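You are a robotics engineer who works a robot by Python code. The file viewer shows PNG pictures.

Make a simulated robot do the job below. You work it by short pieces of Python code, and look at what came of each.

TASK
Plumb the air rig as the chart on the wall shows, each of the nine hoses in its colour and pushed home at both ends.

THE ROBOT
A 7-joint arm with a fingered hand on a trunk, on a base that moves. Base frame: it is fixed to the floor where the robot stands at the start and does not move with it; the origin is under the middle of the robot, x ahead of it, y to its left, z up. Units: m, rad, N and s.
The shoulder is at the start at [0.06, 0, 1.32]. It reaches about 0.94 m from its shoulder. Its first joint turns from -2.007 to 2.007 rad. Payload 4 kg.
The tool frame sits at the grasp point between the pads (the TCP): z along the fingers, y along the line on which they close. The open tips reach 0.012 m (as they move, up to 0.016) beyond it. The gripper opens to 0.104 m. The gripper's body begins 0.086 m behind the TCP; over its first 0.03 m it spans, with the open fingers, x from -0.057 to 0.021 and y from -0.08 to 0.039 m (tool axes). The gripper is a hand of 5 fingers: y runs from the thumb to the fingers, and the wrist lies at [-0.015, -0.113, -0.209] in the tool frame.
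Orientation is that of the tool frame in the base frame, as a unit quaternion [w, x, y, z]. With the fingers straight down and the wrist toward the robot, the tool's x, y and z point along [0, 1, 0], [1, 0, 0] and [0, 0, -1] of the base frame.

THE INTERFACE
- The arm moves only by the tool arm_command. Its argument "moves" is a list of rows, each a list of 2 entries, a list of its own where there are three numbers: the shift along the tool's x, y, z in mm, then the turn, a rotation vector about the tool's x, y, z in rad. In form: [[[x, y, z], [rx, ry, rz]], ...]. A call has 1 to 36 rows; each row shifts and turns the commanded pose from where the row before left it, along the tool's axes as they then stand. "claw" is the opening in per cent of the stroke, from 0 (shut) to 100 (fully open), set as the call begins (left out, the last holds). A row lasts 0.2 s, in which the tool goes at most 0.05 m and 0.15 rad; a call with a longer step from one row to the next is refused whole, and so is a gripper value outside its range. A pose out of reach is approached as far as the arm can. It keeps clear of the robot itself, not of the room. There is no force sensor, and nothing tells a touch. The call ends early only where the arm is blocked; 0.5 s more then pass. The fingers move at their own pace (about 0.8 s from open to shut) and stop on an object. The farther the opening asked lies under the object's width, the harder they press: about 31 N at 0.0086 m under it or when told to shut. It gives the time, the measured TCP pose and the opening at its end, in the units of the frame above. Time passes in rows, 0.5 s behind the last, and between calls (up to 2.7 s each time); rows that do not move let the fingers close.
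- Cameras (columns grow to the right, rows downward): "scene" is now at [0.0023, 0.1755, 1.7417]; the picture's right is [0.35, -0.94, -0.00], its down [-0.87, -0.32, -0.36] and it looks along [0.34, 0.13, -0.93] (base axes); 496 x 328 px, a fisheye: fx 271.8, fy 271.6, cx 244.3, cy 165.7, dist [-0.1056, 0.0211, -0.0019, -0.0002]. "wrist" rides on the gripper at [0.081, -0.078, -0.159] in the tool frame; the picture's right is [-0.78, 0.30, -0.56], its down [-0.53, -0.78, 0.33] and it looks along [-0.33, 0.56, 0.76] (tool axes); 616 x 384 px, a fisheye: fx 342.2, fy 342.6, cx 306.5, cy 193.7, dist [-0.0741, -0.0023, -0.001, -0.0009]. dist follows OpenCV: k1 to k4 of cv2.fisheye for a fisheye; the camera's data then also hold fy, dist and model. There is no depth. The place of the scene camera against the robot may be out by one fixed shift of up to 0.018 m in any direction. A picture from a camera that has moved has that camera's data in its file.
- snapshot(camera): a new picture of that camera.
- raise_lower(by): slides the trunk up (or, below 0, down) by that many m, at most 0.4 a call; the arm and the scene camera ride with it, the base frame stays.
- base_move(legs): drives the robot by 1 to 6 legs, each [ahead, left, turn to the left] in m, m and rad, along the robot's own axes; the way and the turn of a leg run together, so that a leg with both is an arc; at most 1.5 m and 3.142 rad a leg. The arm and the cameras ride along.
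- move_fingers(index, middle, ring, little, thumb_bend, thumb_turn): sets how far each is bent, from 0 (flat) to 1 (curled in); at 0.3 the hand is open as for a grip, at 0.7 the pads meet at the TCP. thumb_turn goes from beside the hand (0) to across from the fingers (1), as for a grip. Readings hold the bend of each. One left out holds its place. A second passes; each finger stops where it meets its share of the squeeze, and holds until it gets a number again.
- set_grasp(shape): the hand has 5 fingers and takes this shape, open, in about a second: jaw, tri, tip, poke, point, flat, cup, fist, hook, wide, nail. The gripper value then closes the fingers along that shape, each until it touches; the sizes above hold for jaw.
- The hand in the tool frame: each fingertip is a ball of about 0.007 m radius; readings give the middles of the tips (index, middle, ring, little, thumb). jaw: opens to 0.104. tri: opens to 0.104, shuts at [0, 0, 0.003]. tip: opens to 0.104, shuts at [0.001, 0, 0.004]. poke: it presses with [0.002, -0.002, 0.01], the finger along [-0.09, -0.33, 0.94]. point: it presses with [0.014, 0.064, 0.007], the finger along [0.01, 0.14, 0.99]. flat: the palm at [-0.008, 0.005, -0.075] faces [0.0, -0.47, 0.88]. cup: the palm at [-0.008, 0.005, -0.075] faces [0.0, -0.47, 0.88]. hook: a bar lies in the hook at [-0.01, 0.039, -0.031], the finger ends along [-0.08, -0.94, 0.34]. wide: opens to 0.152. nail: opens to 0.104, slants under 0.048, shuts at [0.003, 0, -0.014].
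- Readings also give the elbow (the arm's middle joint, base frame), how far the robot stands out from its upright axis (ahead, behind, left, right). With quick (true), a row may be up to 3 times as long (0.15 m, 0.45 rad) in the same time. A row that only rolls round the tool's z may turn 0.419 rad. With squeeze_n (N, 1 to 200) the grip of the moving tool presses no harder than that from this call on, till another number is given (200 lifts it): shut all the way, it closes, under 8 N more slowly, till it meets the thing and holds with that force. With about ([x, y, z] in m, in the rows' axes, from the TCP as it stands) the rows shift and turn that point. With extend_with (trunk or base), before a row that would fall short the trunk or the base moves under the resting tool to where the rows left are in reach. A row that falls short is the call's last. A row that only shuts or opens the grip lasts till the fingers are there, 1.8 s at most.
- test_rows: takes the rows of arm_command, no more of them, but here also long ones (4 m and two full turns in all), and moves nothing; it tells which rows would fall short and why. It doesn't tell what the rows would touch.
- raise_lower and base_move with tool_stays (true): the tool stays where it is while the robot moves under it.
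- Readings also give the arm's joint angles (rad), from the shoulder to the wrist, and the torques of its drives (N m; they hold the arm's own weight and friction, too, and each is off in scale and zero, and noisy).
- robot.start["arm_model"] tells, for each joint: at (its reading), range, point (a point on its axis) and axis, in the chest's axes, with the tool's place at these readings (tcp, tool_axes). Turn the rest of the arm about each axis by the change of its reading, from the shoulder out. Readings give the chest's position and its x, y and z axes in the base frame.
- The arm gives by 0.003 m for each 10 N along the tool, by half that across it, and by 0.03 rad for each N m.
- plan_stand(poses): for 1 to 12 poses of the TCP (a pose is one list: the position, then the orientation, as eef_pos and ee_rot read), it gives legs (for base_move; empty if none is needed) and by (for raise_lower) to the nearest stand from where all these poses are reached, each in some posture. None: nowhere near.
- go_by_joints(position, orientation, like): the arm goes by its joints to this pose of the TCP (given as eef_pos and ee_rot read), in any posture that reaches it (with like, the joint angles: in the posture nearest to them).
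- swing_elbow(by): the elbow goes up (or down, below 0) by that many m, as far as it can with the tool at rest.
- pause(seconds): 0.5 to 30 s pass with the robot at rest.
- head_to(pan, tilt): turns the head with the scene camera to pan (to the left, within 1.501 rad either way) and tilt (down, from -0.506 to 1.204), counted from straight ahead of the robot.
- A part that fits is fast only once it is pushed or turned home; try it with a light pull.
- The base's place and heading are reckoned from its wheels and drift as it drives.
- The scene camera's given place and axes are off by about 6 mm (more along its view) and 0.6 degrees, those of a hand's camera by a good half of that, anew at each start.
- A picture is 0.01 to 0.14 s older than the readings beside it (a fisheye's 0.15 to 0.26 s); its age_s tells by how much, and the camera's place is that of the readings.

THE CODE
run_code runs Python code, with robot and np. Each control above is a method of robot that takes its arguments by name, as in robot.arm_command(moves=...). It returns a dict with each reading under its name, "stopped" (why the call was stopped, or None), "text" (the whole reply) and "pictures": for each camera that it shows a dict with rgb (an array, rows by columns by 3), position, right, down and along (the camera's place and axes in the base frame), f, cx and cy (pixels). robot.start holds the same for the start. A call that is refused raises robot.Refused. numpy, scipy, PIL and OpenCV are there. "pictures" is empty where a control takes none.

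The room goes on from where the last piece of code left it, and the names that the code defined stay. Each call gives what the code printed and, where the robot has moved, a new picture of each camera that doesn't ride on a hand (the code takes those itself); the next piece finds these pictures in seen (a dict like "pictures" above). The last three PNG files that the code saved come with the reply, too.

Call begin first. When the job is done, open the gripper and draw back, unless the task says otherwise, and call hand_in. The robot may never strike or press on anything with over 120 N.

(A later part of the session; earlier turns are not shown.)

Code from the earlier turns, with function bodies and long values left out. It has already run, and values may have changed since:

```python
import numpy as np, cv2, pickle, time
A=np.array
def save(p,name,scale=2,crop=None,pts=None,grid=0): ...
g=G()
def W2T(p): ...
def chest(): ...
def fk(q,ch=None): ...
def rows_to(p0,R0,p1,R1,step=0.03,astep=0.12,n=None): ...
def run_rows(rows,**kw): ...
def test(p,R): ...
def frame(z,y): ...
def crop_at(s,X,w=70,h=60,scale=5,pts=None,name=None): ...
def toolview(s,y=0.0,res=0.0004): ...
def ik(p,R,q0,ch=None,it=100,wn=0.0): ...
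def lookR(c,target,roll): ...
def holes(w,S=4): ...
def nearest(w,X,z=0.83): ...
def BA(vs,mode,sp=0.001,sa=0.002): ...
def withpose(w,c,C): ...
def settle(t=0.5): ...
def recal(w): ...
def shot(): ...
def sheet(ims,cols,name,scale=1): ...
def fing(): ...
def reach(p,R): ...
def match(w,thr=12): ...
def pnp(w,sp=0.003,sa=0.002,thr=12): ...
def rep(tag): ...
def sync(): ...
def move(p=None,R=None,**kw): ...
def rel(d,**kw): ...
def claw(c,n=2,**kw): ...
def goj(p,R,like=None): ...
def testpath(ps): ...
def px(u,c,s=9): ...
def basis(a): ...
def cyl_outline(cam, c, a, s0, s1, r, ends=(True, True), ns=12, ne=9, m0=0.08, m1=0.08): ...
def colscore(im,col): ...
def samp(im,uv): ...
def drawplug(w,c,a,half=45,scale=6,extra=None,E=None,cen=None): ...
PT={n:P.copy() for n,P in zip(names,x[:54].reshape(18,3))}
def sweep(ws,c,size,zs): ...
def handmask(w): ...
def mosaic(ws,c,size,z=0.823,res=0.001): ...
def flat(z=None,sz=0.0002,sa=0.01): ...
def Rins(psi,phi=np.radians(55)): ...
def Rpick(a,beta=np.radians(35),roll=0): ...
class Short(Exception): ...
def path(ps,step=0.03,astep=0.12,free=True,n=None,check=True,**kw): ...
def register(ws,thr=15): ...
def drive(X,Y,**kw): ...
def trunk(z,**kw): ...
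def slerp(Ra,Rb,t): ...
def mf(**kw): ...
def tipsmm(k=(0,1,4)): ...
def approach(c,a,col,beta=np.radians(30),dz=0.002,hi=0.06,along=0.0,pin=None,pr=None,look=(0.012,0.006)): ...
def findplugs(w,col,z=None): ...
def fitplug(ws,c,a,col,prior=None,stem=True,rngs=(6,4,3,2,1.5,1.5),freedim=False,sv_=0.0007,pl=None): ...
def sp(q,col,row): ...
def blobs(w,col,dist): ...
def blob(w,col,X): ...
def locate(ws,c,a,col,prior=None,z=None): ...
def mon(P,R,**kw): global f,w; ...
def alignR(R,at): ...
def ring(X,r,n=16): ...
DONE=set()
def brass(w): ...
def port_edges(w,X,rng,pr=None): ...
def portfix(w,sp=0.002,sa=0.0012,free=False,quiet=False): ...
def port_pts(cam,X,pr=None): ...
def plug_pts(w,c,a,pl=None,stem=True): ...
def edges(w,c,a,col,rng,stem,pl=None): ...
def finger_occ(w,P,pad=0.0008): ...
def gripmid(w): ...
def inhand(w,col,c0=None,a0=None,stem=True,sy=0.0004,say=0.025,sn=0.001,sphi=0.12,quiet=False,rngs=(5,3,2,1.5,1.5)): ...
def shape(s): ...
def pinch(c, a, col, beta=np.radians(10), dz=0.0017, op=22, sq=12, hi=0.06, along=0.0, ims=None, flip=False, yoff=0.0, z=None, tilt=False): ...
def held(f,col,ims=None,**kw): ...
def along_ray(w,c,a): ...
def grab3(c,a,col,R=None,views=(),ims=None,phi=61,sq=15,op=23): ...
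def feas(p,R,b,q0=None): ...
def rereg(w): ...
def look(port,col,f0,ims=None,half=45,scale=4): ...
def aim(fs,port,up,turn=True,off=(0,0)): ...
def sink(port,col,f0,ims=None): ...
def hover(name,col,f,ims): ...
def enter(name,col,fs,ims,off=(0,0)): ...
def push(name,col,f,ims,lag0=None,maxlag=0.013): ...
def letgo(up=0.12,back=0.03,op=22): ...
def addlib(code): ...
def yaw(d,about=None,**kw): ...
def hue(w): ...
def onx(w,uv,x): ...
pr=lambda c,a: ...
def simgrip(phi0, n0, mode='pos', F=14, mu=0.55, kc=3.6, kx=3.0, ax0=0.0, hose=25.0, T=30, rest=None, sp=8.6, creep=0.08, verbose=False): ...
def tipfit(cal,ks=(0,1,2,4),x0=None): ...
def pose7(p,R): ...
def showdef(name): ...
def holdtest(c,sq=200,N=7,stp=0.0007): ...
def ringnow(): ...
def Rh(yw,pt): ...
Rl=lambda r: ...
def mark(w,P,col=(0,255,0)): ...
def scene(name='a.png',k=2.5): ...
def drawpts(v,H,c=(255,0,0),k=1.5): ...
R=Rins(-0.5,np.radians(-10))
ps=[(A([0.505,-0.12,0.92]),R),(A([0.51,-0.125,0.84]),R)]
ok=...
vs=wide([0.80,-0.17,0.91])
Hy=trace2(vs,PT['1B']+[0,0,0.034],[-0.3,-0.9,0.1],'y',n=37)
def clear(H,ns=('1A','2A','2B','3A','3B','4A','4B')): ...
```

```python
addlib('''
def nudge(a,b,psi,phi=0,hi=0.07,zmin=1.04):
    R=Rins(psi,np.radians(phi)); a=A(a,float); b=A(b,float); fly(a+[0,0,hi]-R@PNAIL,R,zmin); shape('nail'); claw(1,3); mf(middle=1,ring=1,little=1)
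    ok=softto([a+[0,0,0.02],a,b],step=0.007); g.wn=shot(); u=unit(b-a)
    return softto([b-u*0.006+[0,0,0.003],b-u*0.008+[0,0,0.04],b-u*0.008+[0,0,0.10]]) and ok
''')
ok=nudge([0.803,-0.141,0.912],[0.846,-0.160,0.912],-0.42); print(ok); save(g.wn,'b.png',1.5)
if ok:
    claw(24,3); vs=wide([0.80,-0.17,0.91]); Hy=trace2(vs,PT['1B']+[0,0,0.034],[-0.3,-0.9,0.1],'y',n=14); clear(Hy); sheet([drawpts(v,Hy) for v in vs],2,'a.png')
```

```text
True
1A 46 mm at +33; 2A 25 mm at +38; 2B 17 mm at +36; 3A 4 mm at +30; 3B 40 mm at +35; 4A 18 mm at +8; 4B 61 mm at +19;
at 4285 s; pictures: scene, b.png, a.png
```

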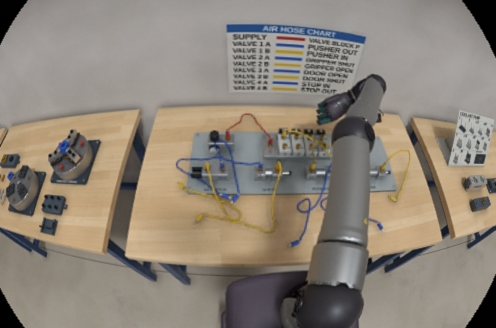

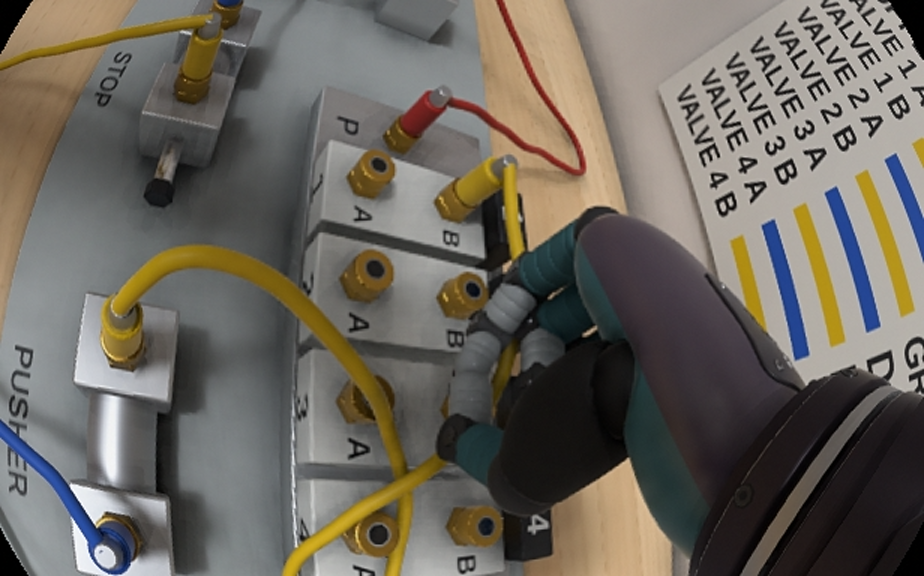

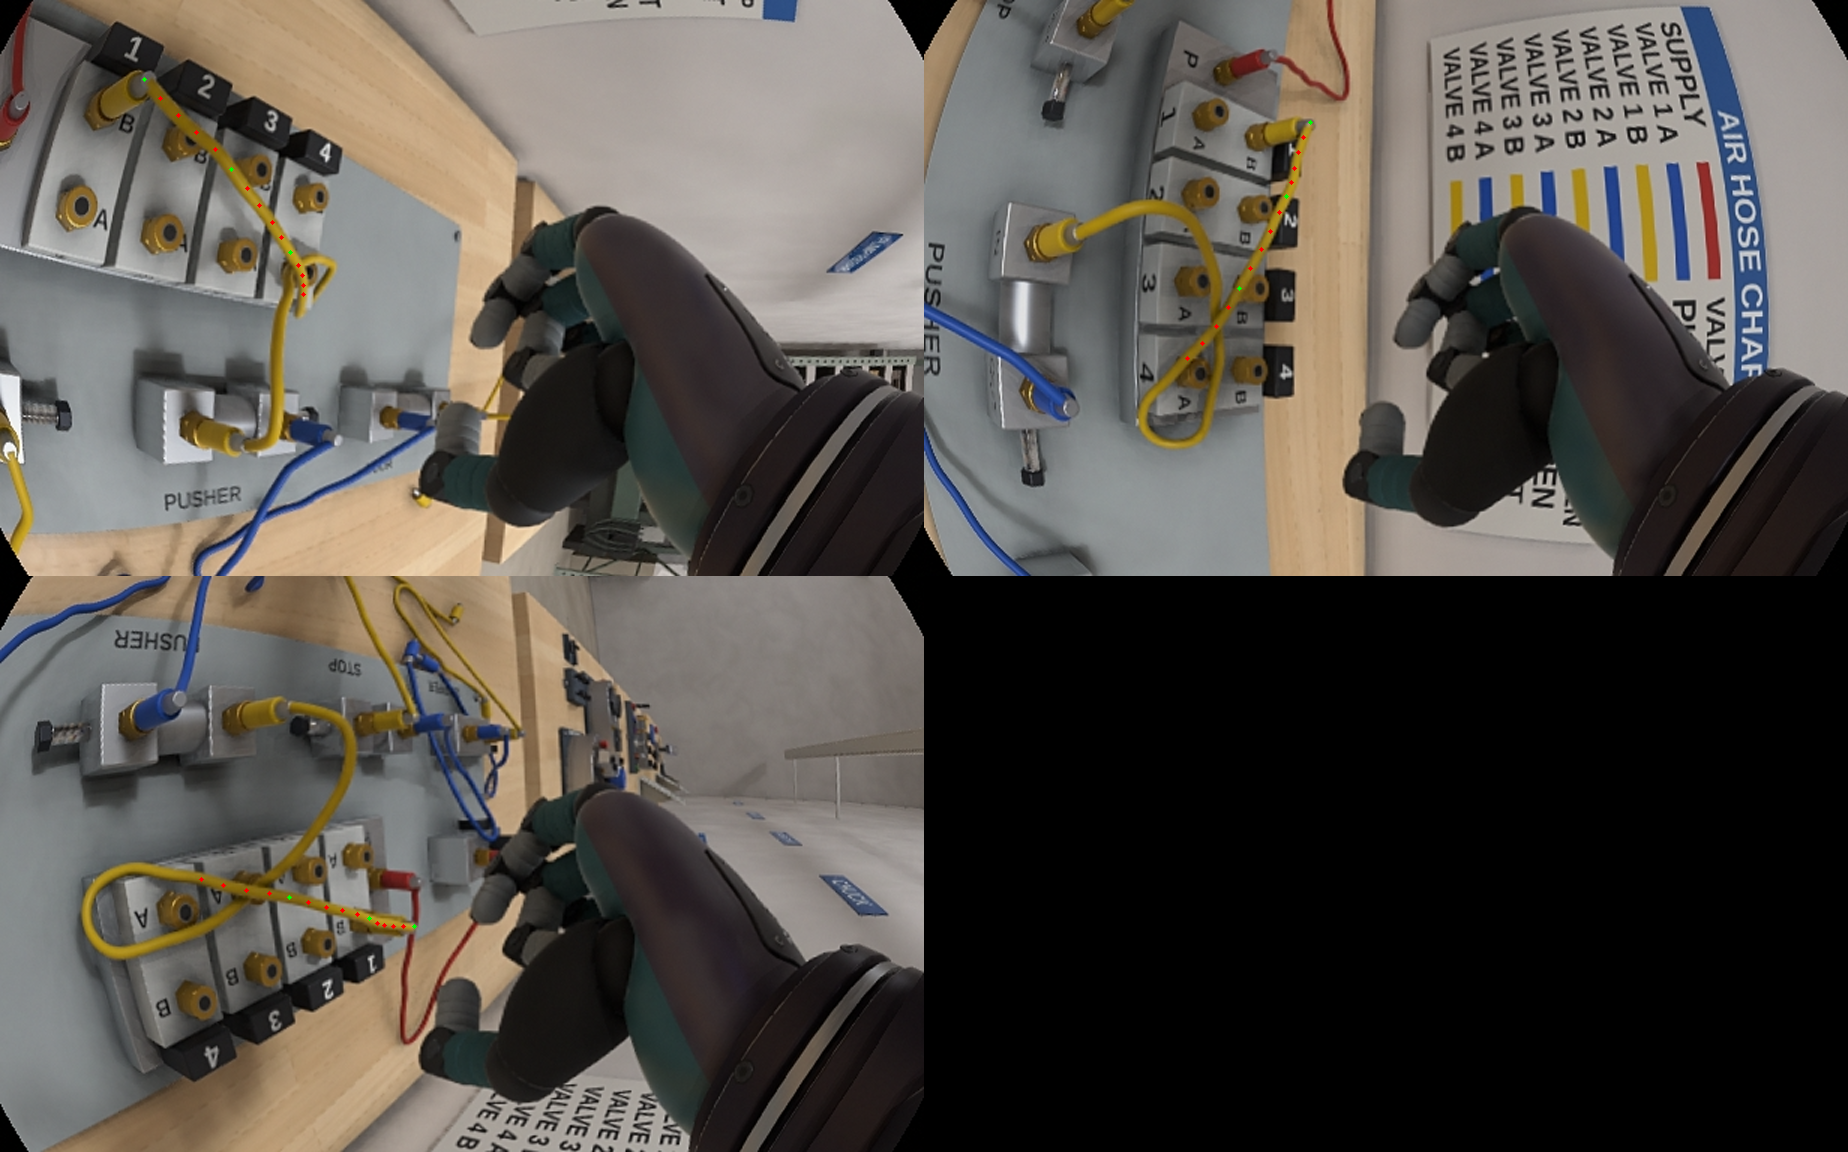

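```python
def ycheck(vs,name='a.png'):
    H1=trace2(vs,PT['1B']+[0,0,0.034],[-0.3,-0.9,0.1],'y',n=15); H2=trace2(vs,PT['PI']+[0,0,0.036],[0.2,0.1,1],'y',n=15,s0=0.15); clear(H1); clear(H2); print(H2[6:].round(3).tolist())
    sheet([drawpts(v,np.vstack([H1,H2])) for v in vs],2,name); return H1,H2
H1,H2=ycheck(vs)
ok=nudge([0.803,-0.141,0.914],[0.875,-0.172,0.914],-0.42); print(ok); save(g.wn,'b.png',1.5)
if ok:
    claw(24,3); vs=wide([0.80,-0.17,0.91]); H1,H2=ycheck(vs)
```

```text
1A 46 mm at +33; 2A 25 mm at +38; 2B 17 mm at +36; 3A 4 mm at +30; 3B 40 mm at +35; 4A 17 mm at +4; 4B 61 mm at +19; 
1A 99 mm at +49; 2A 54 mm at +41; 2B 87 mm at +30; 3A 16 mm at +27; 3B 56 mm at +14; 4A 9 mm at +5; 4B 39 mm at +2; 
[[0.77, -0.149, 0.94], [0.779, -0.155, 0.934], [0.788, -0.161, 0.928], [0.796, -0.168, 0.924], [0.803, -0.176, 0.917], [0.81, -0.183, 0.911], [0.814, -0.192, 0.904], [0.82, -0.202, 0.901], [0.823, -0.213, 0.897], [0.825, -0.223, 0.89]]
True
1A 47 mm at +33; 2A 29 mm at +36; 2B 16 mm at +37; 3A 16 mm at +31; 3B 31 mm at +33; 4A 15 mm at +12; 4B 31 mm at +4; 
1A 103 mm at +46; 2A 57 mm at +40; 2B 86 mm at +22; 3A 15 mm at +26; 3B 48 mm at +15; 4A 22 mm at +13; 4B 22 mm at +13; 
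[[0.773, -0.155, 0.935], [0.782, -0.16, 0.93], [0.791, -0.167, 0.925], [0.8, -0.173, 0.921], [0.808, -0.18, 0.915], [0.816, -0.186, 0.909], [0.825, -0.194, 0.905], [0.832, -0.203, 0.903], [0.837, -0.214, 0.903], [0.843, -0.224, 0.903]]
at 4320 s; pictures: scene, b.png, a.png
```

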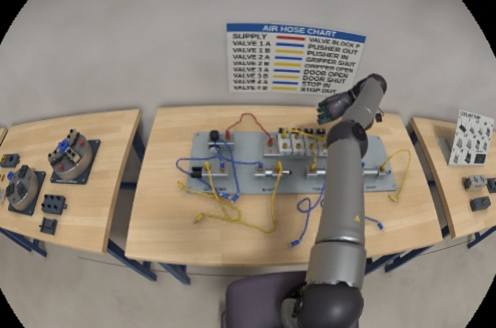

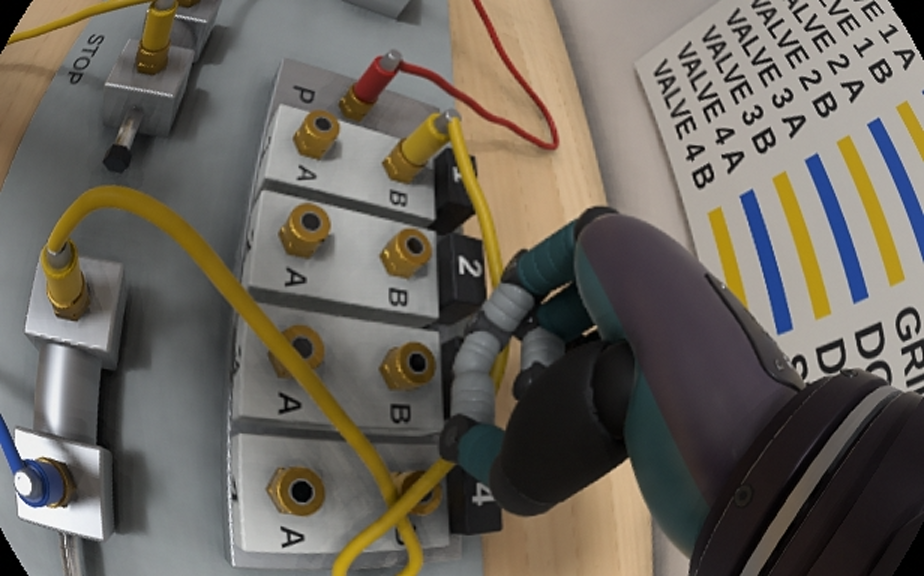

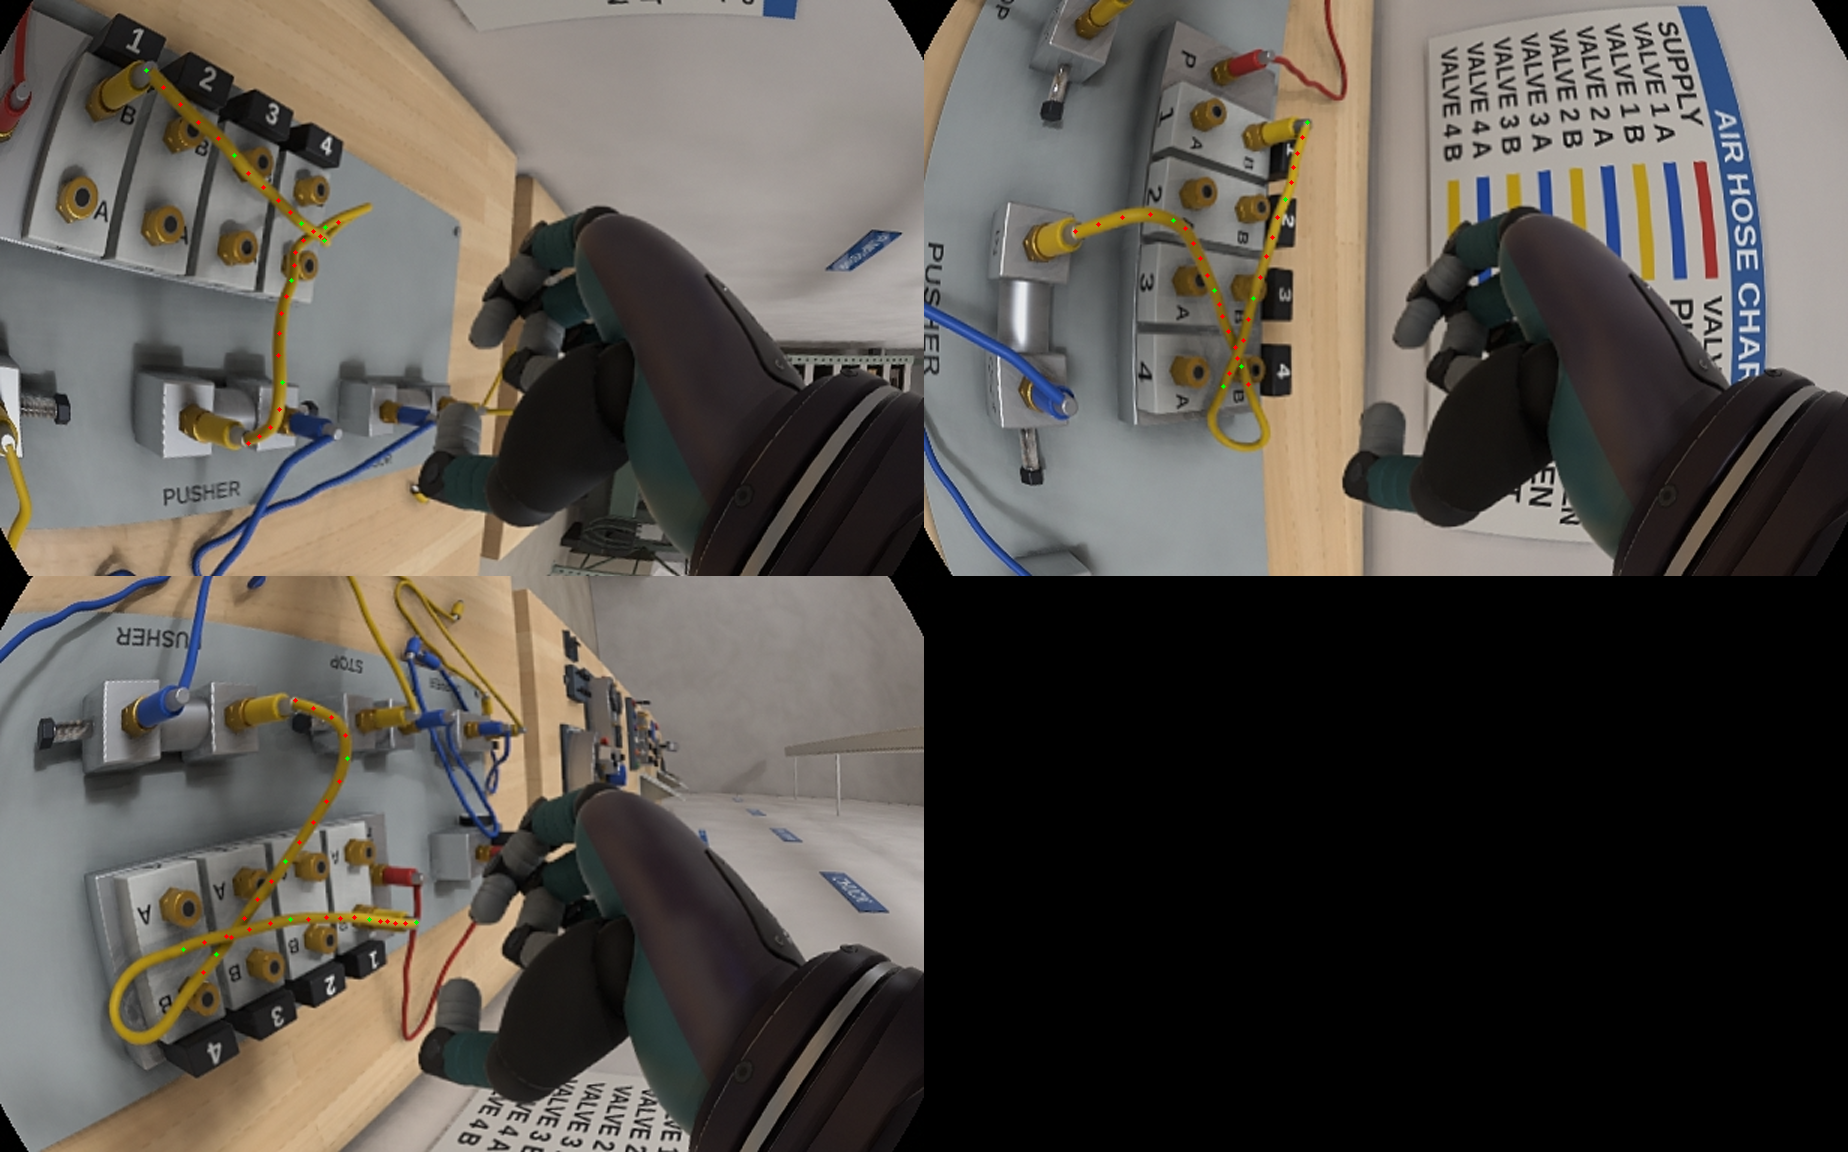

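```python
src=open('lib.py').read()
import re
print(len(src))
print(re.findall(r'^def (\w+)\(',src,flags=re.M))
for n in ['scene','drive','reg3','register','look_top','flatgrab','npinch','pinched','goodpose','fly']:
    try: showdef(n)
    except Exception as e: print(n,e)
```

```text
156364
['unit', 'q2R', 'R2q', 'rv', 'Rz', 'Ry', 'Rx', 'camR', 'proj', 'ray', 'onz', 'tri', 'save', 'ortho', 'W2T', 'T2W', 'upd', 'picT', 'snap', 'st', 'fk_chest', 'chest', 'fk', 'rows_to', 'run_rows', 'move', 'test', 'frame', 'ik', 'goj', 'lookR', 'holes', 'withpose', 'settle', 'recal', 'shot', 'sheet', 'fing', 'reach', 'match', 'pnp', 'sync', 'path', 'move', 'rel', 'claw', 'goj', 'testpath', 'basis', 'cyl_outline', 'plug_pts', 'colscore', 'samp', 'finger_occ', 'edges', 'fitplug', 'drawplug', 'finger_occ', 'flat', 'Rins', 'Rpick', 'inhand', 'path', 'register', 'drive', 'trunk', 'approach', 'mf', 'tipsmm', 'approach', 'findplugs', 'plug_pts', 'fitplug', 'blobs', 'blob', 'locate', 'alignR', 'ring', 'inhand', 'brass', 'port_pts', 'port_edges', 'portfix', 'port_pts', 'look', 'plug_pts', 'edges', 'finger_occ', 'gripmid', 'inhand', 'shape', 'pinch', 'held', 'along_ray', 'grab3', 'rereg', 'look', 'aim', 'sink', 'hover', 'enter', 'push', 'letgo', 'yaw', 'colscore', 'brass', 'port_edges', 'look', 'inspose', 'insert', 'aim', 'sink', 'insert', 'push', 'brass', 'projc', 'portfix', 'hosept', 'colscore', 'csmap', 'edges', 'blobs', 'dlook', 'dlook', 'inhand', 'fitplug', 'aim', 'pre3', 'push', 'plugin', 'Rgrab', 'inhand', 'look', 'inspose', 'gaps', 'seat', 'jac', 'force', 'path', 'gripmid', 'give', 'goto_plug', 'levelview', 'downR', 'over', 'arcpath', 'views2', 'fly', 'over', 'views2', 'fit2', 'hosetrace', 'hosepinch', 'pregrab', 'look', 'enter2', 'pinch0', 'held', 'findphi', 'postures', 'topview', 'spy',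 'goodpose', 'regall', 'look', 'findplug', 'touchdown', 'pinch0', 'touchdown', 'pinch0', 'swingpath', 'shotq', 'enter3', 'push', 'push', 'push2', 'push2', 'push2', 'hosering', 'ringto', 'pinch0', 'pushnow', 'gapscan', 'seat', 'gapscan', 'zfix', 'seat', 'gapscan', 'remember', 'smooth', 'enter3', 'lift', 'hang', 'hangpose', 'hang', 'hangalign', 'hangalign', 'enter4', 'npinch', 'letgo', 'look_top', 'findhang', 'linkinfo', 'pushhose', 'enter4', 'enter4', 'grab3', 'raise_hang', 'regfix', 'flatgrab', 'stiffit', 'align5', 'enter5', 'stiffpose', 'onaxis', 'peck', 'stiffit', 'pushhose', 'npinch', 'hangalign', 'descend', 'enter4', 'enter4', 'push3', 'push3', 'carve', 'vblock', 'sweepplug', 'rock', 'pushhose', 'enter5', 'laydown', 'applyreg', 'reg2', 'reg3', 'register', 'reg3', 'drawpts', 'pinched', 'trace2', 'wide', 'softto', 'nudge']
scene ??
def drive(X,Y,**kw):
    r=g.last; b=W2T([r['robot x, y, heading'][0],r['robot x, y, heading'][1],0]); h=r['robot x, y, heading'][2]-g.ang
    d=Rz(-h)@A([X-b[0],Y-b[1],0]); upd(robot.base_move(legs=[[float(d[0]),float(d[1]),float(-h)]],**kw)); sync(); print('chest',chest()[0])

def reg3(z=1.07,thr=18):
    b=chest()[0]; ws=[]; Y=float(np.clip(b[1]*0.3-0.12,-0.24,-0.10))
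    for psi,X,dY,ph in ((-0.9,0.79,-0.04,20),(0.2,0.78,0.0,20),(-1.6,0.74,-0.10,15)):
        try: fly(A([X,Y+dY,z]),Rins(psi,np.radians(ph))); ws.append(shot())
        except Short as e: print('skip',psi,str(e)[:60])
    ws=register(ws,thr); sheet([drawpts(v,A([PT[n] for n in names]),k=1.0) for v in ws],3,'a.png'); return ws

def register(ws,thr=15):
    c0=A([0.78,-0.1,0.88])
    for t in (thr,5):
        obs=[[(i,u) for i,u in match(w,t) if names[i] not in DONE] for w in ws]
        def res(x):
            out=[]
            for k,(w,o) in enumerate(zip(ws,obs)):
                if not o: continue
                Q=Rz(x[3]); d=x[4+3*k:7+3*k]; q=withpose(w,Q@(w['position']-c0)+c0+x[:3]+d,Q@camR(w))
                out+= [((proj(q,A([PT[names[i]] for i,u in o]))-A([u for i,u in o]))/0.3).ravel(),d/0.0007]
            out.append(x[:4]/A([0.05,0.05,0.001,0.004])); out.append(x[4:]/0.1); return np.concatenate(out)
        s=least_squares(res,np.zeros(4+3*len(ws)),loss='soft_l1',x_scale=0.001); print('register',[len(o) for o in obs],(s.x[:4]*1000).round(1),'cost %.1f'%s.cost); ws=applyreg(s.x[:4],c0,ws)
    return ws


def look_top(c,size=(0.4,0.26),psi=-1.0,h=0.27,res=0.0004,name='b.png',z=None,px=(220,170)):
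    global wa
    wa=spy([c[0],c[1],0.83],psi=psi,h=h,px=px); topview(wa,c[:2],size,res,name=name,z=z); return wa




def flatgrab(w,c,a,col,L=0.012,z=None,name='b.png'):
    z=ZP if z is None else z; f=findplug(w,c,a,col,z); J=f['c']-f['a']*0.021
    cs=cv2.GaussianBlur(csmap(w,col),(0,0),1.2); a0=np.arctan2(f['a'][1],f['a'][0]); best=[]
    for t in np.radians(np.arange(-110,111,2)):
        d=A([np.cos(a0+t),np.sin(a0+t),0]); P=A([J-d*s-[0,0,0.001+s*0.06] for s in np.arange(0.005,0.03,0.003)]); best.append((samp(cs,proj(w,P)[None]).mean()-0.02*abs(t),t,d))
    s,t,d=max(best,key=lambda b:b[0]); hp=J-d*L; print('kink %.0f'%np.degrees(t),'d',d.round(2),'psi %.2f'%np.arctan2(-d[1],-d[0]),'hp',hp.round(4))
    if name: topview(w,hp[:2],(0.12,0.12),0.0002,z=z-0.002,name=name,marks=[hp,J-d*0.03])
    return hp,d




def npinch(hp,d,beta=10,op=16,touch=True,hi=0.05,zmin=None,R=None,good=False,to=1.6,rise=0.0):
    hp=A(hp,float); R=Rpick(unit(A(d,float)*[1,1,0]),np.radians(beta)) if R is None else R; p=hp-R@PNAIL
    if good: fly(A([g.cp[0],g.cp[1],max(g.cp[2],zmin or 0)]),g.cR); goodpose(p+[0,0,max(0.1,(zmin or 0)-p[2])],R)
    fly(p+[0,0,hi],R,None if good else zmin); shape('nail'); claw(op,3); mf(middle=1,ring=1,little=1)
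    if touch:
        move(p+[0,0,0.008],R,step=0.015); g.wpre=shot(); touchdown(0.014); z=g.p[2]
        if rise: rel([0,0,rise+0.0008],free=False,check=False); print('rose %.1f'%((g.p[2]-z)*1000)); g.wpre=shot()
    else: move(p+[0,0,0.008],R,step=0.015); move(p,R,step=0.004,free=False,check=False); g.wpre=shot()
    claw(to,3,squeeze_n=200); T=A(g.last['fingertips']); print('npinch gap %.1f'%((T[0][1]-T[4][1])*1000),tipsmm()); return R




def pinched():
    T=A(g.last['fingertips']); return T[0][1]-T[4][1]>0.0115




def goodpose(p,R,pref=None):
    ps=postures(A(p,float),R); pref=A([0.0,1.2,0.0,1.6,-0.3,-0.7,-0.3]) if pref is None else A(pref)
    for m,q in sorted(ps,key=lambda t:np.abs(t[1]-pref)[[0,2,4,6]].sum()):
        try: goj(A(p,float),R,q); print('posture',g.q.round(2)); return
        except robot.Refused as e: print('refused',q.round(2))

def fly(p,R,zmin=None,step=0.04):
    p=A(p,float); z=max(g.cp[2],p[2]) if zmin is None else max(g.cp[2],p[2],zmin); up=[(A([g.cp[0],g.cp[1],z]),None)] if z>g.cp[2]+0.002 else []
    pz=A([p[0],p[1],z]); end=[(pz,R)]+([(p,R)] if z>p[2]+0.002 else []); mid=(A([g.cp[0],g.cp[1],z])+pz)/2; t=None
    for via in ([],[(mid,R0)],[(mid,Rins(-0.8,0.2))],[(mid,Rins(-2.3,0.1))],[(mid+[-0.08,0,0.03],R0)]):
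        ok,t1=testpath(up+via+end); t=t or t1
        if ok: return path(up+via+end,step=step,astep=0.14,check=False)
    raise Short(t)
at 4320 s; pictures: none, as the robot has not moved
```

```python
for n in ['findhang','linkinfo','hangpose','hang','hangalign','descend','enter4','pushhose','stiffit','stiffpose','align5','enter5','push3','softto','nudge','laydown','touchdown','Rins','Rpick','spy','topview','views2','wide','trace2','grab3']:
    try: showdef(n)
    except Exception as e: print(n,e)
```

```text
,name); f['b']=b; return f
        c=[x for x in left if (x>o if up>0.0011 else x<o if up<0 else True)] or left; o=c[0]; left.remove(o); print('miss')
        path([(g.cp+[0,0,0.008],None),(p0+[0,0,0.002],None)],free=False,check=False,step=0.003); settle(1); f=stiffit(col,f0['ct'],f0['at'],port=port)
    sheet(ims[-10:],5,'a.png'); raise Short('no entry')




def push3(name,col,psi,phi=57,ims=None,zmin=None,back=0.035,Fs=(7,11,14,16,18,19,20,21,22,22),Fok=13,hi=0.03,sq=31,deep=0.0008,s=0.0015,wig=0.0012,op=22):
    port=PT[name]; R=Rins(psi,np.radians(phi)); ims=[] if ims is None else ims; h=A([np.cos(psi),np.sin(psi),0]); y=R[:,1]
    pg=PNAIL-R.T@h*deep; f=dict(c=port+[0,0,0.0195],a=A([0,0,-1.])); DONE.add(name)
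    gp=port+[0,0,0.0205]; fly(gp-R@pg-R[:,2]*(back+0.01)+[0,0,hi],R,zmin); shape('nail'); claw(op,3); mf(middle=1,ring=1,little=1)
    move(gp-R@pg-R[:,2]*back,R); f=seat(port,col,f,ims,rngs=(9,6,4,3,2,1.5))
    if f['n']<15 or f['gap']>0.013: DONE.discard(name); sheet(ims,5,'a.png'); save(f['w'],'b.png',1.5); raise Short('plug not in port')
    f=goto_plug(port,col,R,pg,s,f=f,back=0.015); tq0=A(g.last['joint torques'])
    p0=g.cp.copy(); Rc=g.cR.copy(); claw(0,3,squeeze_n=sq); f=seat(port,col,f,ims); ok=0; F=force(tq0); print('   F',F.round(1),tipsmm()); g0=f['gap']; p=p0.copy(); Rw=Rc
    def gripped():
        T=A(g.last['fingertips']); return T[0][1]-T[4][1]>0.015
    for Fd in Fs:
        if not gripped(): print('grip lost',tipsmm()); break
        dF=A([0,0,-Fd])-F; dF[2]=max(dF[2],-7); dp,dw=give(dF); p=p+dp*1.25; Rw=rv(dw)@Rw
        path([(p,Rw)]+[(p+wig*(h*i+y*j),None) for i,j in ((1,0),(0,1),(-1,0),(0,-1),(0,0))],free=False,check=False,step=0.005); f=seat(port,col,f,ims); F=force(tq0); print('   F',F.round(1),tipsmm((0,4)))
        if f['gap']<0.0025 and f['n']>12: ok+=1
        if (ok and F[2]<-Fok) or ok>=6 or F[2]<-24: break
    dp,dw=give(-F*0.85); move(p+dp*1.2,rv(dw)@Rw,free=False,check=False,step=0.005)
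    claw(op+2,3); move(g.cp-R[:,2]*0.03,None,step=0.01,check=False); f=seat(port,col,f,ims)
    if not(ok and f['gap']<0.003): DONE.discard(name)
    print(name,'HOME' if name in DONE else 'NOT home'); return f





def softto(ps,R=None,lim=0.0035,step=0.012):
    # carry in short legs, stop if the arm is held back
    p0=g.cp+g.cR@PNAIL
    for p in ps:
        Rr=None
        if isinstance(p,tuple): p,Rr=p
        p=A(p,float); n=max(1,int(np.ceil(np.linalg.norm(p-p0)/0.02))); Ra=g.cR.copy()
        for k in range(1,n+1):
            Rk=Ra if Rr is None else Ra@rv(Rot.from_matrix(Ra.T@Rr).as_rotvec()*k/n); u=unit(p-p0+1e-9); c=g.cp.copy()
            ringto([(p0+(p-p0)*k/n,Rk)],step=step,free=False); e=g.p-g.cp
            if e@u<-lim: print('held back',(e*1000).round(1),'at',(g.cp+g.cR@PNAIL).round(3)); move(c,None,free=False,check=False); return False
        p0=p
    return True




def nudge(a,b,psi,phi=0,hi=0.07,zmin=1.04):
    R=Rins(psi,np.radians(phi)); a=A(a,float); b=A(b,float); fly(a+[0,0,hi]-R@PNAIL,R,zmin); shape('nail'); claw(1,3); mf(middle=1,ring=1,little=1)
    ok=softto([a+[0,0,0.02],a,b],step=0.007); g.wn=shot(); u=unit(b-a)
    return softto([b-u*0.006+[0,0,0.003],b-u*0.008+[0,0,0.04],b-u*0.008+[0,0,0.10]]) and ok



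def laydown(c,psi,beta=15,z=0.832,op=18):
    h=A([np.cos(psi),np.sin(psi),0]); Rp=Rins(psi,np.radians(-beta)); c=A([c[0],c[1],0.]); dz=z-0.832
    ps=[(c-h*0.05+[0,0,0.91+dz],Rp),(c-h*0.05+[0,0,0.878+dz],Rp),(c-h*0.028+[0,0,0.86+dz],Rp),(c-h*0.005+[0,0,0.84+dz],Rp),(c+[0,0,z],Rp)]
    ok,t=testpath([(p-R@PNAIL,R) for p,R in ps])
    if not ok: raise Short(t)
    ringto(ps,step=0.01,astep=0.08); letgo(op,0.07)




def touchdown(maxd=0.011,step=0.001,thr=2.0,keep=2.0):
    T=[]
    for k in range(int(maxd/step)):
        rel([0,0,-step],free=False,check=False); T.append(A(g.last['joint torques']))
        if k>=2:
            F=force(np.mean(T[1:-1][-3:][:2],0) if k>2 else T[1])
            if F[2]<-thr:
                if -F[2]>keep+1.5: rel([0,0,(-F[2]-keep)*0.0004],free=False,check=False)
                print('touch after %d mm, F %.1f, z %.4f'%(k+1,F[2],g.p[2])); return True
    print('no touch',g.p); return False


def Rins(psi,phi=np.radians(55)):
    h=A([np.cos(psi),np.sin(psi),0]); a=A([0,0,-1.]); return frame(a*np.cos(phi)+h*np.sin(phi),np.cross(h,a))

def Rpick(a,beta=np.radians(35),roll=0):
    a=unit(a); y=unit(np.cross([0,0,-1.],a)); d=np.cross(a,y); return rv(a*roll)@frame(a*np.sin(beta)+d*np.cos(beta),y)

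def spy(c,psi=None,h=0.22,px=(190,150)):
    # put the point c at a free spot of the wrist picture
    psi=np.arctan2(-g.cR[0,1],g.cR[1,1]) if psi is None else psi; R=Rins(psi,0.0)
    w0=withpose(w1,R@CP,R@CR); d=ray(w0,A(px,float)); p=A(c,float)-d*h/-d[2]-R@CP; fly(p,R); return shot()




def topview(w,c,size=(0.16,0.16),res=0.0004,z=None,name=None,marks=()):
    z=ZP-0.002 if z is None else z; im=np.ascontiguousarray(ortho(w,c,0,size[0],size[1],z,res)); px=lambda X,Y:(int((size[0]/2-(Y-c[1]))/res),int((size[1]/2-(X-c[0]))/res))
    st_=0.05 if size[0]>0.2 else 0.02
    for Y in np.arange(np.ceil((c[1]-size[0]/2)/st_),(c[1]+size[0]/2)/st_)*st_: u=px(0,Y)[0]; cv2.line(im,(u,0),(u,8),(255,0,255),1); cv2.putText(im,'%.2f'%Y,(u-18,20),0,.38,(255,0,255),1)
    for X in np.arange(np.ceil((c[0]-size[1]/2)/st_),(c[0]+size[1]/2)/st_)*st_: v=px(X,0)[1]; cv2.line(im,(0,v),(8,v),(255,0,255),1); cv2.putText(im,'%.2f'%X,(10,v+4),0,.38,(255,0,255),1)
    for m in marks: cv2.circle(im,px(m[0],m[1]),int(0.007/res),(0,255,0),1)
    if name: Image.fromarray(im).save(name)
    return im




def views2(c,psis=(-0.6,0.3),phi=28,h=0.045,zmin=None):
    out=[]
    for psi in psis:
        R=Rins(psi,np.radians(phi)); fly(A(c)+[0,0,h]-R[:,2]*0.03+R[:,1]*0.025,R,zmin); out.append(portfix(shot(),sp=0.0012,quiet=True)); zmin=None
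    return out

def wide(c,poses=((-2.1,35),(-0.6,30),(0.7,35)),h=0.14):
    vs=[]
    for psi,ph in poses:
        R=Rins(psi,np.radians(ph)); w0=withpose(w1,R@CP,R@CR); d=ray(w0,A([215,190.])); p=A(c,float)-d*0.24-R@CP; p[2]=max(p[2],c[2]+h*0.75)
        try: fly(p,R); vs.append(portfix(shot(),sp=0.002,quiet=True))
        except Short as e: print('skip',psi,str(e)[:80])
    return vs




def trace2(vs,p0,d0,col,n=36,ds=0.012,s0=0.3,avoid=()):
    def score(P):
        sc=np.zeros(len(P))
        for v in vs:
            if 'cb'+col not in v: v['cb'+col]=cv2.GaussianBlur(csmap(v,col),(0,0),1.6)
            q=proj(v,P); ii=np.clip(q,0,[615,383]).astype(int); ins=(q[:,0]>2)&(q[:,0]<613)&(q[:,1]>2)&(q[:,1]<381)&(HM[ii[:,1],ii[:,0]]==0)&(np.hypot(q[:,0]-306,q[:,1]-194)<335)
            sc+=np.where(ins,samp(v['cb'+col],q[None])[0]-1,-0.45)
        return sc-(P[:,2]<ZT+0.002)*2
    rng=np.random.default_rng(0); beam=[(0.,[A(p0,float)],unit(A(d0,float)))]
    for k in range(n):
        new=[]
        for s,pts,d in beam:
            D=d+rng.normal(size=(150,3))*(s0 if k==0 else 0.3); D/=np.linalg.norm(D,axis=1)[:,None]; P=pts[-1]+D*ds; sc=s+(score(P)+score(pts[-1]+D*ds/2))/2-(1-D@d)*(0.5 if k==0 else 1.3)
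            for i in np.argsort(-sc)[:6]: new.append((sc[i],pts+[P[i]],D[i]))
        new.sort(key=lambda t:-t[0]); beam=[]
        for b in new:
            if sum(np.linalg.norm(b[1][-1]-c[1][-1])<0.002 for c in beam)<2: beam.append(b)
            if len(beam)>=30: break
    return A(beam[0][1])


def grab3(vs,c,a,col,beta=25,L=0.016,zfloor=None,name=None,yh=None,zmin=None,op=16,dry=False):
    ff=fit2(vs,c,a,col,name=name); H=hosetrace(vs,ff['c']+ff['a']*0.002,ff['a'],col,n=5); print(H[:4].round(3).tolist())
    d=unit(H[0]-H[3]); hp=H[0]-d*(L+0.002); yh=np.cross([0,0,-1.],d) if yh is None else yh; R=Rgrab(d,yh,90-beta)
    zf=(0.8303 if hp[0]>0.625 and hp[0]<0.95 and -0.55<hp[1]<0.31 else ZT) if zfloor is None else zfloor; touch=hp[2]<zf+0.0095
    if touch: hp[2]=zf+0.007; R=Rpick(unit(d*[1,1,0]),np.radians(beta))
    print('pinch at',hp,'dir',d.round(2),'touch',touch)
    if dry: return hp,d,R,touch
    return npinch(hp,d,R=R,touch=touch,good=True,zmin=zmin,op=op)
at 4320 s; pictures: none, as the robot has not moved
```

```python
import inspect
for n in ['path','move','rel','claw','shot','look','portfix','force','seat','gapscan','levelview','letgo','raise_hang','sweepplug','findplug','fitplug','trunk','testpath','postures','drawpts','carve','vblock','onaxis','peck','rock']:
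    try: showdef(n)
    except Exception as e: print(n,e)
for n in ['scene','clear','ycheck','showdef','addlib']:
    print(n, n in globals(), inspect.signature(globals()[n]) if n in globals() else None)
print(PNAIL, DONE)
```

```text
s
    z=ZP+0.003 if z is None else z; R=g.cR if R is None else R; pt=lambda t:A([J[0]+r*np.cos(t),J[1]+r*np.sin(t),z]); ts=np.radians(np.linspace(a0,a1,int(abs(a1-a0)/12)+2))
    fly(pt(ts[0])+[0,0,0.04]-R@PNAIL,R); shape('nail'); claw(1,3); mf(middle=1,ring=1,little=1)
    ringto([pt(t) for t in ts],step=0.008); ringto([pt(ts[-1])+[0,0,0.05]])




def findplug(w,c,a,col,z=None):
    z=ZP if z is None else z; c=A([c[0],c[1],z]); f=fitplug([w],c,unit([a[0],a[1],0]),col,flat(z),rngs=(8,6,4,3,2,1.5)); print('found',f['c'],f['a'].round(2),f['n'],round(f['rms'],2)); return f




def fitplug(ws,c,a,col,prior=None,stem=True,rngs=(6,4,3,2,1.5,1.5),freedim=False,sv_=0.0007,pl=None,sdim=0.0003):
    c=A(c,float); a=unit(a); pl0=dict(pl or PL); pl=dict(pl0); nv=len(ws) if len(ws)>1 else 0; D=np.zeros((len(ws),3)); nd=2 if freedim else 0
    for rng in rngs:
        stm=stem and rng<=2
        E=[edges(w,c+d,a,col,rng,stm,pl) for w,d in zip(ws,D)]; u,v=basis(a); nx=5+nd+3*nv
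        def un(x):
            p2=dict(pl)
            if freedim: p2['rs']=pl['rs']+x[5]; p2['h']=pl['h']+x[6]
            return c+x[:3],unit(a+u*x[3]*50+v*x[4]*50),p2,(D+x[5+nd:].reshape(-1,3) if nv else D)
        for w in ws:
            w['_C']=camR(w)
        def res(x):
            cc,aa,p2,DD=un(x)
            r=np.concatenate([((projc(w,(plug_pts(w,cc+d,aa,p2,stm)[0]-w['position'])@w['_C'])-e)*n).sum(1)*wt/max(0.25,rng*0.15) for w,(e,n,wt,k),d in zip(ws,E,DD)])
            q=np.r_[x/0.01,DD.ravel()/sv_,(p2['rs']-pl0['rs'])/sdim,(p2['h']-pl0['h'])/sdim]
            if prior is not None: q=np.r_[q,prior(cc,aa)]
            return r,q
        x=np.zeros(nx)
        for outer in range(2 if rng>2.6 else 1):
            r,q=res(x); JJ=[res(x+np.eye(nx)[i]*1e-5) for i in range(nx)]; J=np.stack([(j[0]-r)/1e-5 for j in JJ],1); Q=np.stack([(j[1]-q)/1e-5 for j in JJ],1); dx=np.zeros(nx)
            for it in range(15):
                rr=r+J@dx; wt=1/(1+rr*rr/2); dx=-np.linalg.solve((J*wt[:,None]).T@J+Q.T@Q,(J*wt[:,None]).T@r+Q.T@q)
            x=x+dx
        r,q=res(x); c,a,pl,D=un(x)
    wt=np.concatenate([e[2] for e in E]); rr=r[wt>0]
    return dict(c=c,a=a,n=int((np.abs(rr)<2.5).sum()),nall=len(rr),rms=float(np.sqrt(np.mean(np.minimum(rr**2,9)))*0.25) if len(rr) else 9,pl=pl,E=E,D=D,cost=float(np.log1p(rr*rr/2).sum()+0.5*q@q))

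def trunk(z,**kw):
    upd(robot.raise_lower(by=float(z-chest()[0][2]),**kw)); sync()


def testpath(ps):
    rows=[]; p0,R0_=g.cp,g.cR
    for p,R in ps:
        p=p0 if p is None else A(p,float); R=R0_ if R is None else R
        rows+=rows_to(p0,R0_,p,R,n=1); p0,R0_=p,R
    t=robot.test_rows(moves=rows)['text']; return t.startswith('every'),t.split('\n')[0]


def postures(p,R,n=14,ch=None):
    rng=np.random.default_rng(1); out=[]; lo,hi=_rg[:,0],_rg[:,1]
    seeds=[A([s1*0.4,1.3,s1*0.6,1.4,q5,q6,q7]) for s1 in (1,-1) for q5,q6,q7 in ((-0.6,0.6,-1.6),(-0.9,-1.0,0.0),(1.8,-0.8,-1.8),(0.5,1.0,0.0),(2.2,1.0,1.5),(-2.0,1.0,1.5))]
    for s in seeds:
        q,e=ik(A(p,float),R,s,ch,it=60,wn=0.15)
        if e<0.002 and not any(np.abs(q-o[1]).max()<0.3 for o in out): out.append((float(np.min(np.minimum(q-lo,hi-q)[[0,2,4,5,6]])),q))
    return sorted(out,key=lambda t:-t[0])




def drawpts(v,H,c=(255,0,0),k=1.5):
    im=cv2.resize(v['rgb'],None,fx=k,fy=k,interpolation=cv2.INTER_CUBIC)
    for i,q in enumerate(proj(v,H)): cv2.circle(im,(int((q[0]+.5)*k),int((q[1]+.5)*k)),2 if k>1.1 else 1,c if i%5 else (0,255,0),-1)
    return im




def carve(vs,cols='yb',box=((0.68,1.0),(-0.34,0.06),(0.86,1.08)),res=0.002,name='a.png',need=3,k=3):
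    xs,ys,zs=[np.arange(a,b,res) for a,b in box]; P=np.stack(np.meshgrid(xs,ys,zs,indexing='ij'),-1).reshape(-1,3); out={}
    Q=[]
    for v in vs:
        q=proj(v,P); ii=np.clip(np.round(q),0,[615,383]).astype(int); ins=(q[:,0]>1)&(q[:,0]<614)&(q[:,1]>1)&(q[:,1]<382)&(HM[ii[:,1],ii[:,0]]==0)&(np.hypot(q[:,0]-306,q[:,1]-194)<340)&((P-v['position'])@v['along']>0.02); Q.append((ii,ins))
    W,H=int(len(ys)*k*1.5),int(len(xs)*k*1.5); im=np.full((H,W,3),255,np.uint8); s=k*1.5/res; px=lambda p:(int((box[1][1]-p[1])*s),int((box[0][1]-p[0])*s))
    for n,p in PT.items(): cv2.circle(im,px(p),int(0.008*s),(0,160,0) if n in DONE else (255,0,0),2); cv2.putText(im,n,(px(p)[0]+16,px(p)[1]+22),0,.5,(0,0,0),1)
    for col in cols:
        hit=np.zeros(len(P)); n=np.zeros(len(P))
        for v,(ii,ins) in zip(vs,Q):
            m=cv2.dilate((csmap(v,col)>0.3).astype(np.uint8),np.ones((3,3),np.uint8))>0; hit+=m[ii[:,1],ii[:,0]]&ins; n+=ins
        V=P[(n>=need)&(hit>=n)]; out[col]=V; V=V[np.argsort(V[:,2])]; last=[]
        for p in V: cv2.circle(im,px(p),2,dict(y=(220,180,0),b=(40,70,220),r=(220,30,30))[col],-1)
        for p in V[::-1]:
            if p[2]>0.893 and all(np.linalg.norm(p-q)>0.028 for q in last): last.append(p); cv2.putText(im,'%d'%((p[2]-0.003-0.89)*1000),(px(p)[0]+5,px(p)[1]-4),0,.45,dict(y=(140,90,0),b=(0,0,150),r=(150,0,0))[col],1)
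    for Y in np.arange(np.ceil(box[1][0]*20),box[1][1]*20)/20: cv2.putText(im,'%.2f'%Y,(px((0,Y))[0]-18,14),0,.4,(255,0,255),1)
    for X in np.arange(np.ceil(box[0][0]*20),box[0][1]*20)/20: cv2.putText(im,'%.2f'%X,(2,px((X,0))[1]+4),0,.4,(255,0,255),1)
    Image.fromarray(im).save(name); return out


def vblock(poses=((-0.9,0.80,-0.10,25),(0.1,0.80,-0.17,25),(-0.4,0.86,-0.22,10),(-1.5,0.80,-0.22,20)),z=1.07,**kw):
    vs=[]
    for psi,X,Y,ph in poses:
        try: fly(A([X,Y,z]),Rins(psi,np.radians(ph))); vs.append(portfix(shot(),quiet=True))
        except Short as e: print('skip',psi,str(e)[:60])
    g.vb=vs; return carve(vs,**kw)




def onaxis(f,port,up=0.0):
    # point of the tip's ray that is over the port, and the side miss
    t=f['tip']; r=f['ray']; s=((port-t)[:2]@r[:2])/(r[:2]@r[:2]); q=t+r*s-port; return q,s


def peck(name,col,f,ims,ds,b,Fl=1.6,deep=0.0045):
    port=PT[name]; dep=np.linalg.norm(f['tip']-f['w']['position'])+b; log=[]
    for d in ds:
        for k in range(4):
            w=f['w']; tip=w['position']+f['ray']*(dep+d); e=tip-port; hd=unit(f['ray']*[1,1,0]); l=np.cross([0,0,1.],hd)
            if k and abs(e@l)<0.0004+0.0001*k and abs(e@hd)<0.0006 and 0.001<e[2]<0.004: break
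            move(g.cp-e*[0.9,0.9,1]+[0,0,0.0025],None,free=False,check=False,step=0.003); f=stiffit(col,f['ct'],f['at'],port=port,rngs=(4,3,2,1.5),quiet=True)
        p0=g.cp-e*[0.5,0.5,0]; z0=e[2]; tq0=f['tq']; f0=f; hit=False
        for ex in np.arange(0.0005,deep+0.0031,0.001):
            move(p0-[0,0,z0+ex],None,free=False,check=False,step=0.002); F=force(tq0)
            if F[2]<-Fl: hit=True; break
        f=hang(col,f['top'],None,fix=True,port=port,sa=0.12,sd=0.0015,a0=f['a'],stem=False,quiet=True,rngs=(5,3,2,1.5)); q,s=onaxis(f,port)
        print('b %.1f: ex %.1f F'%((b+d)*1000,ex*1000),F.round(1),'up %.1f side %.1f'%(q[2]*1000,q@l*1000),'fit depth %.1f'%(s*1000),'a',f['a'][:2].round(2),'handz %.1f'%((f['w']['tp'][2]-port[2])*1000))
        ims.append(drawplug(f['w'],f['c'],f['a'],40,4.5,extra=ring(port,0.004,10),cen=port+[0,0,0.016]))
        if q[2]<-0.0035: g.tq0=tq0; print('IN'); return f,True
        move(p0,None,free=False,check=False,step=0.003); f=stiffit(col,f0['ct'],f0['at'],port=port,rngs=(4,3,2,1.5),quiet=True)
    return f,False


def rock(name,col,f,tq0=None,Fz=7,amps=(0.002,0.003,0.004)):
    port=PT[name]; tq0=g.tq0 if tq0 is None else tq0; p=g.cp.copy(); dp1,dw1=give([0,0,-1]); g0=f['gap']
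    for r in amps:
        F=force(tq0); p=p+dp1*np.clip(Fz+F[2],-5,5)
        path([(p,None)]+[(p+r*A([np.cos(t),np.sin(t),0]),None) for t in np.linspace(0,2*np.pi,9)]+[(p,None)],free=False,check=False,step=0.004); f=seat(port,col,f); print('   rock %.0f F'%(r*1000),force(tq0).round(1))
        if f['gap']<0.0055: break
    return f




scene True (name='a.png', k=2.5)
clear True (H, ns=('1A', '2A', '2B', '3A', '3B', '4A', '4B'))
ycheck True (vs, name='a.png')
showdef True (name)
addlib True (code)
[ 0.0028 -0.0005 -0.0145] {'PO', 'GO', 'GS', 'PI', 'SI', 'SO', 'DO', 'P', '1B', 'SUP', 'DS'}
at 4320 s; pictures: none, as the robot has not moved
```

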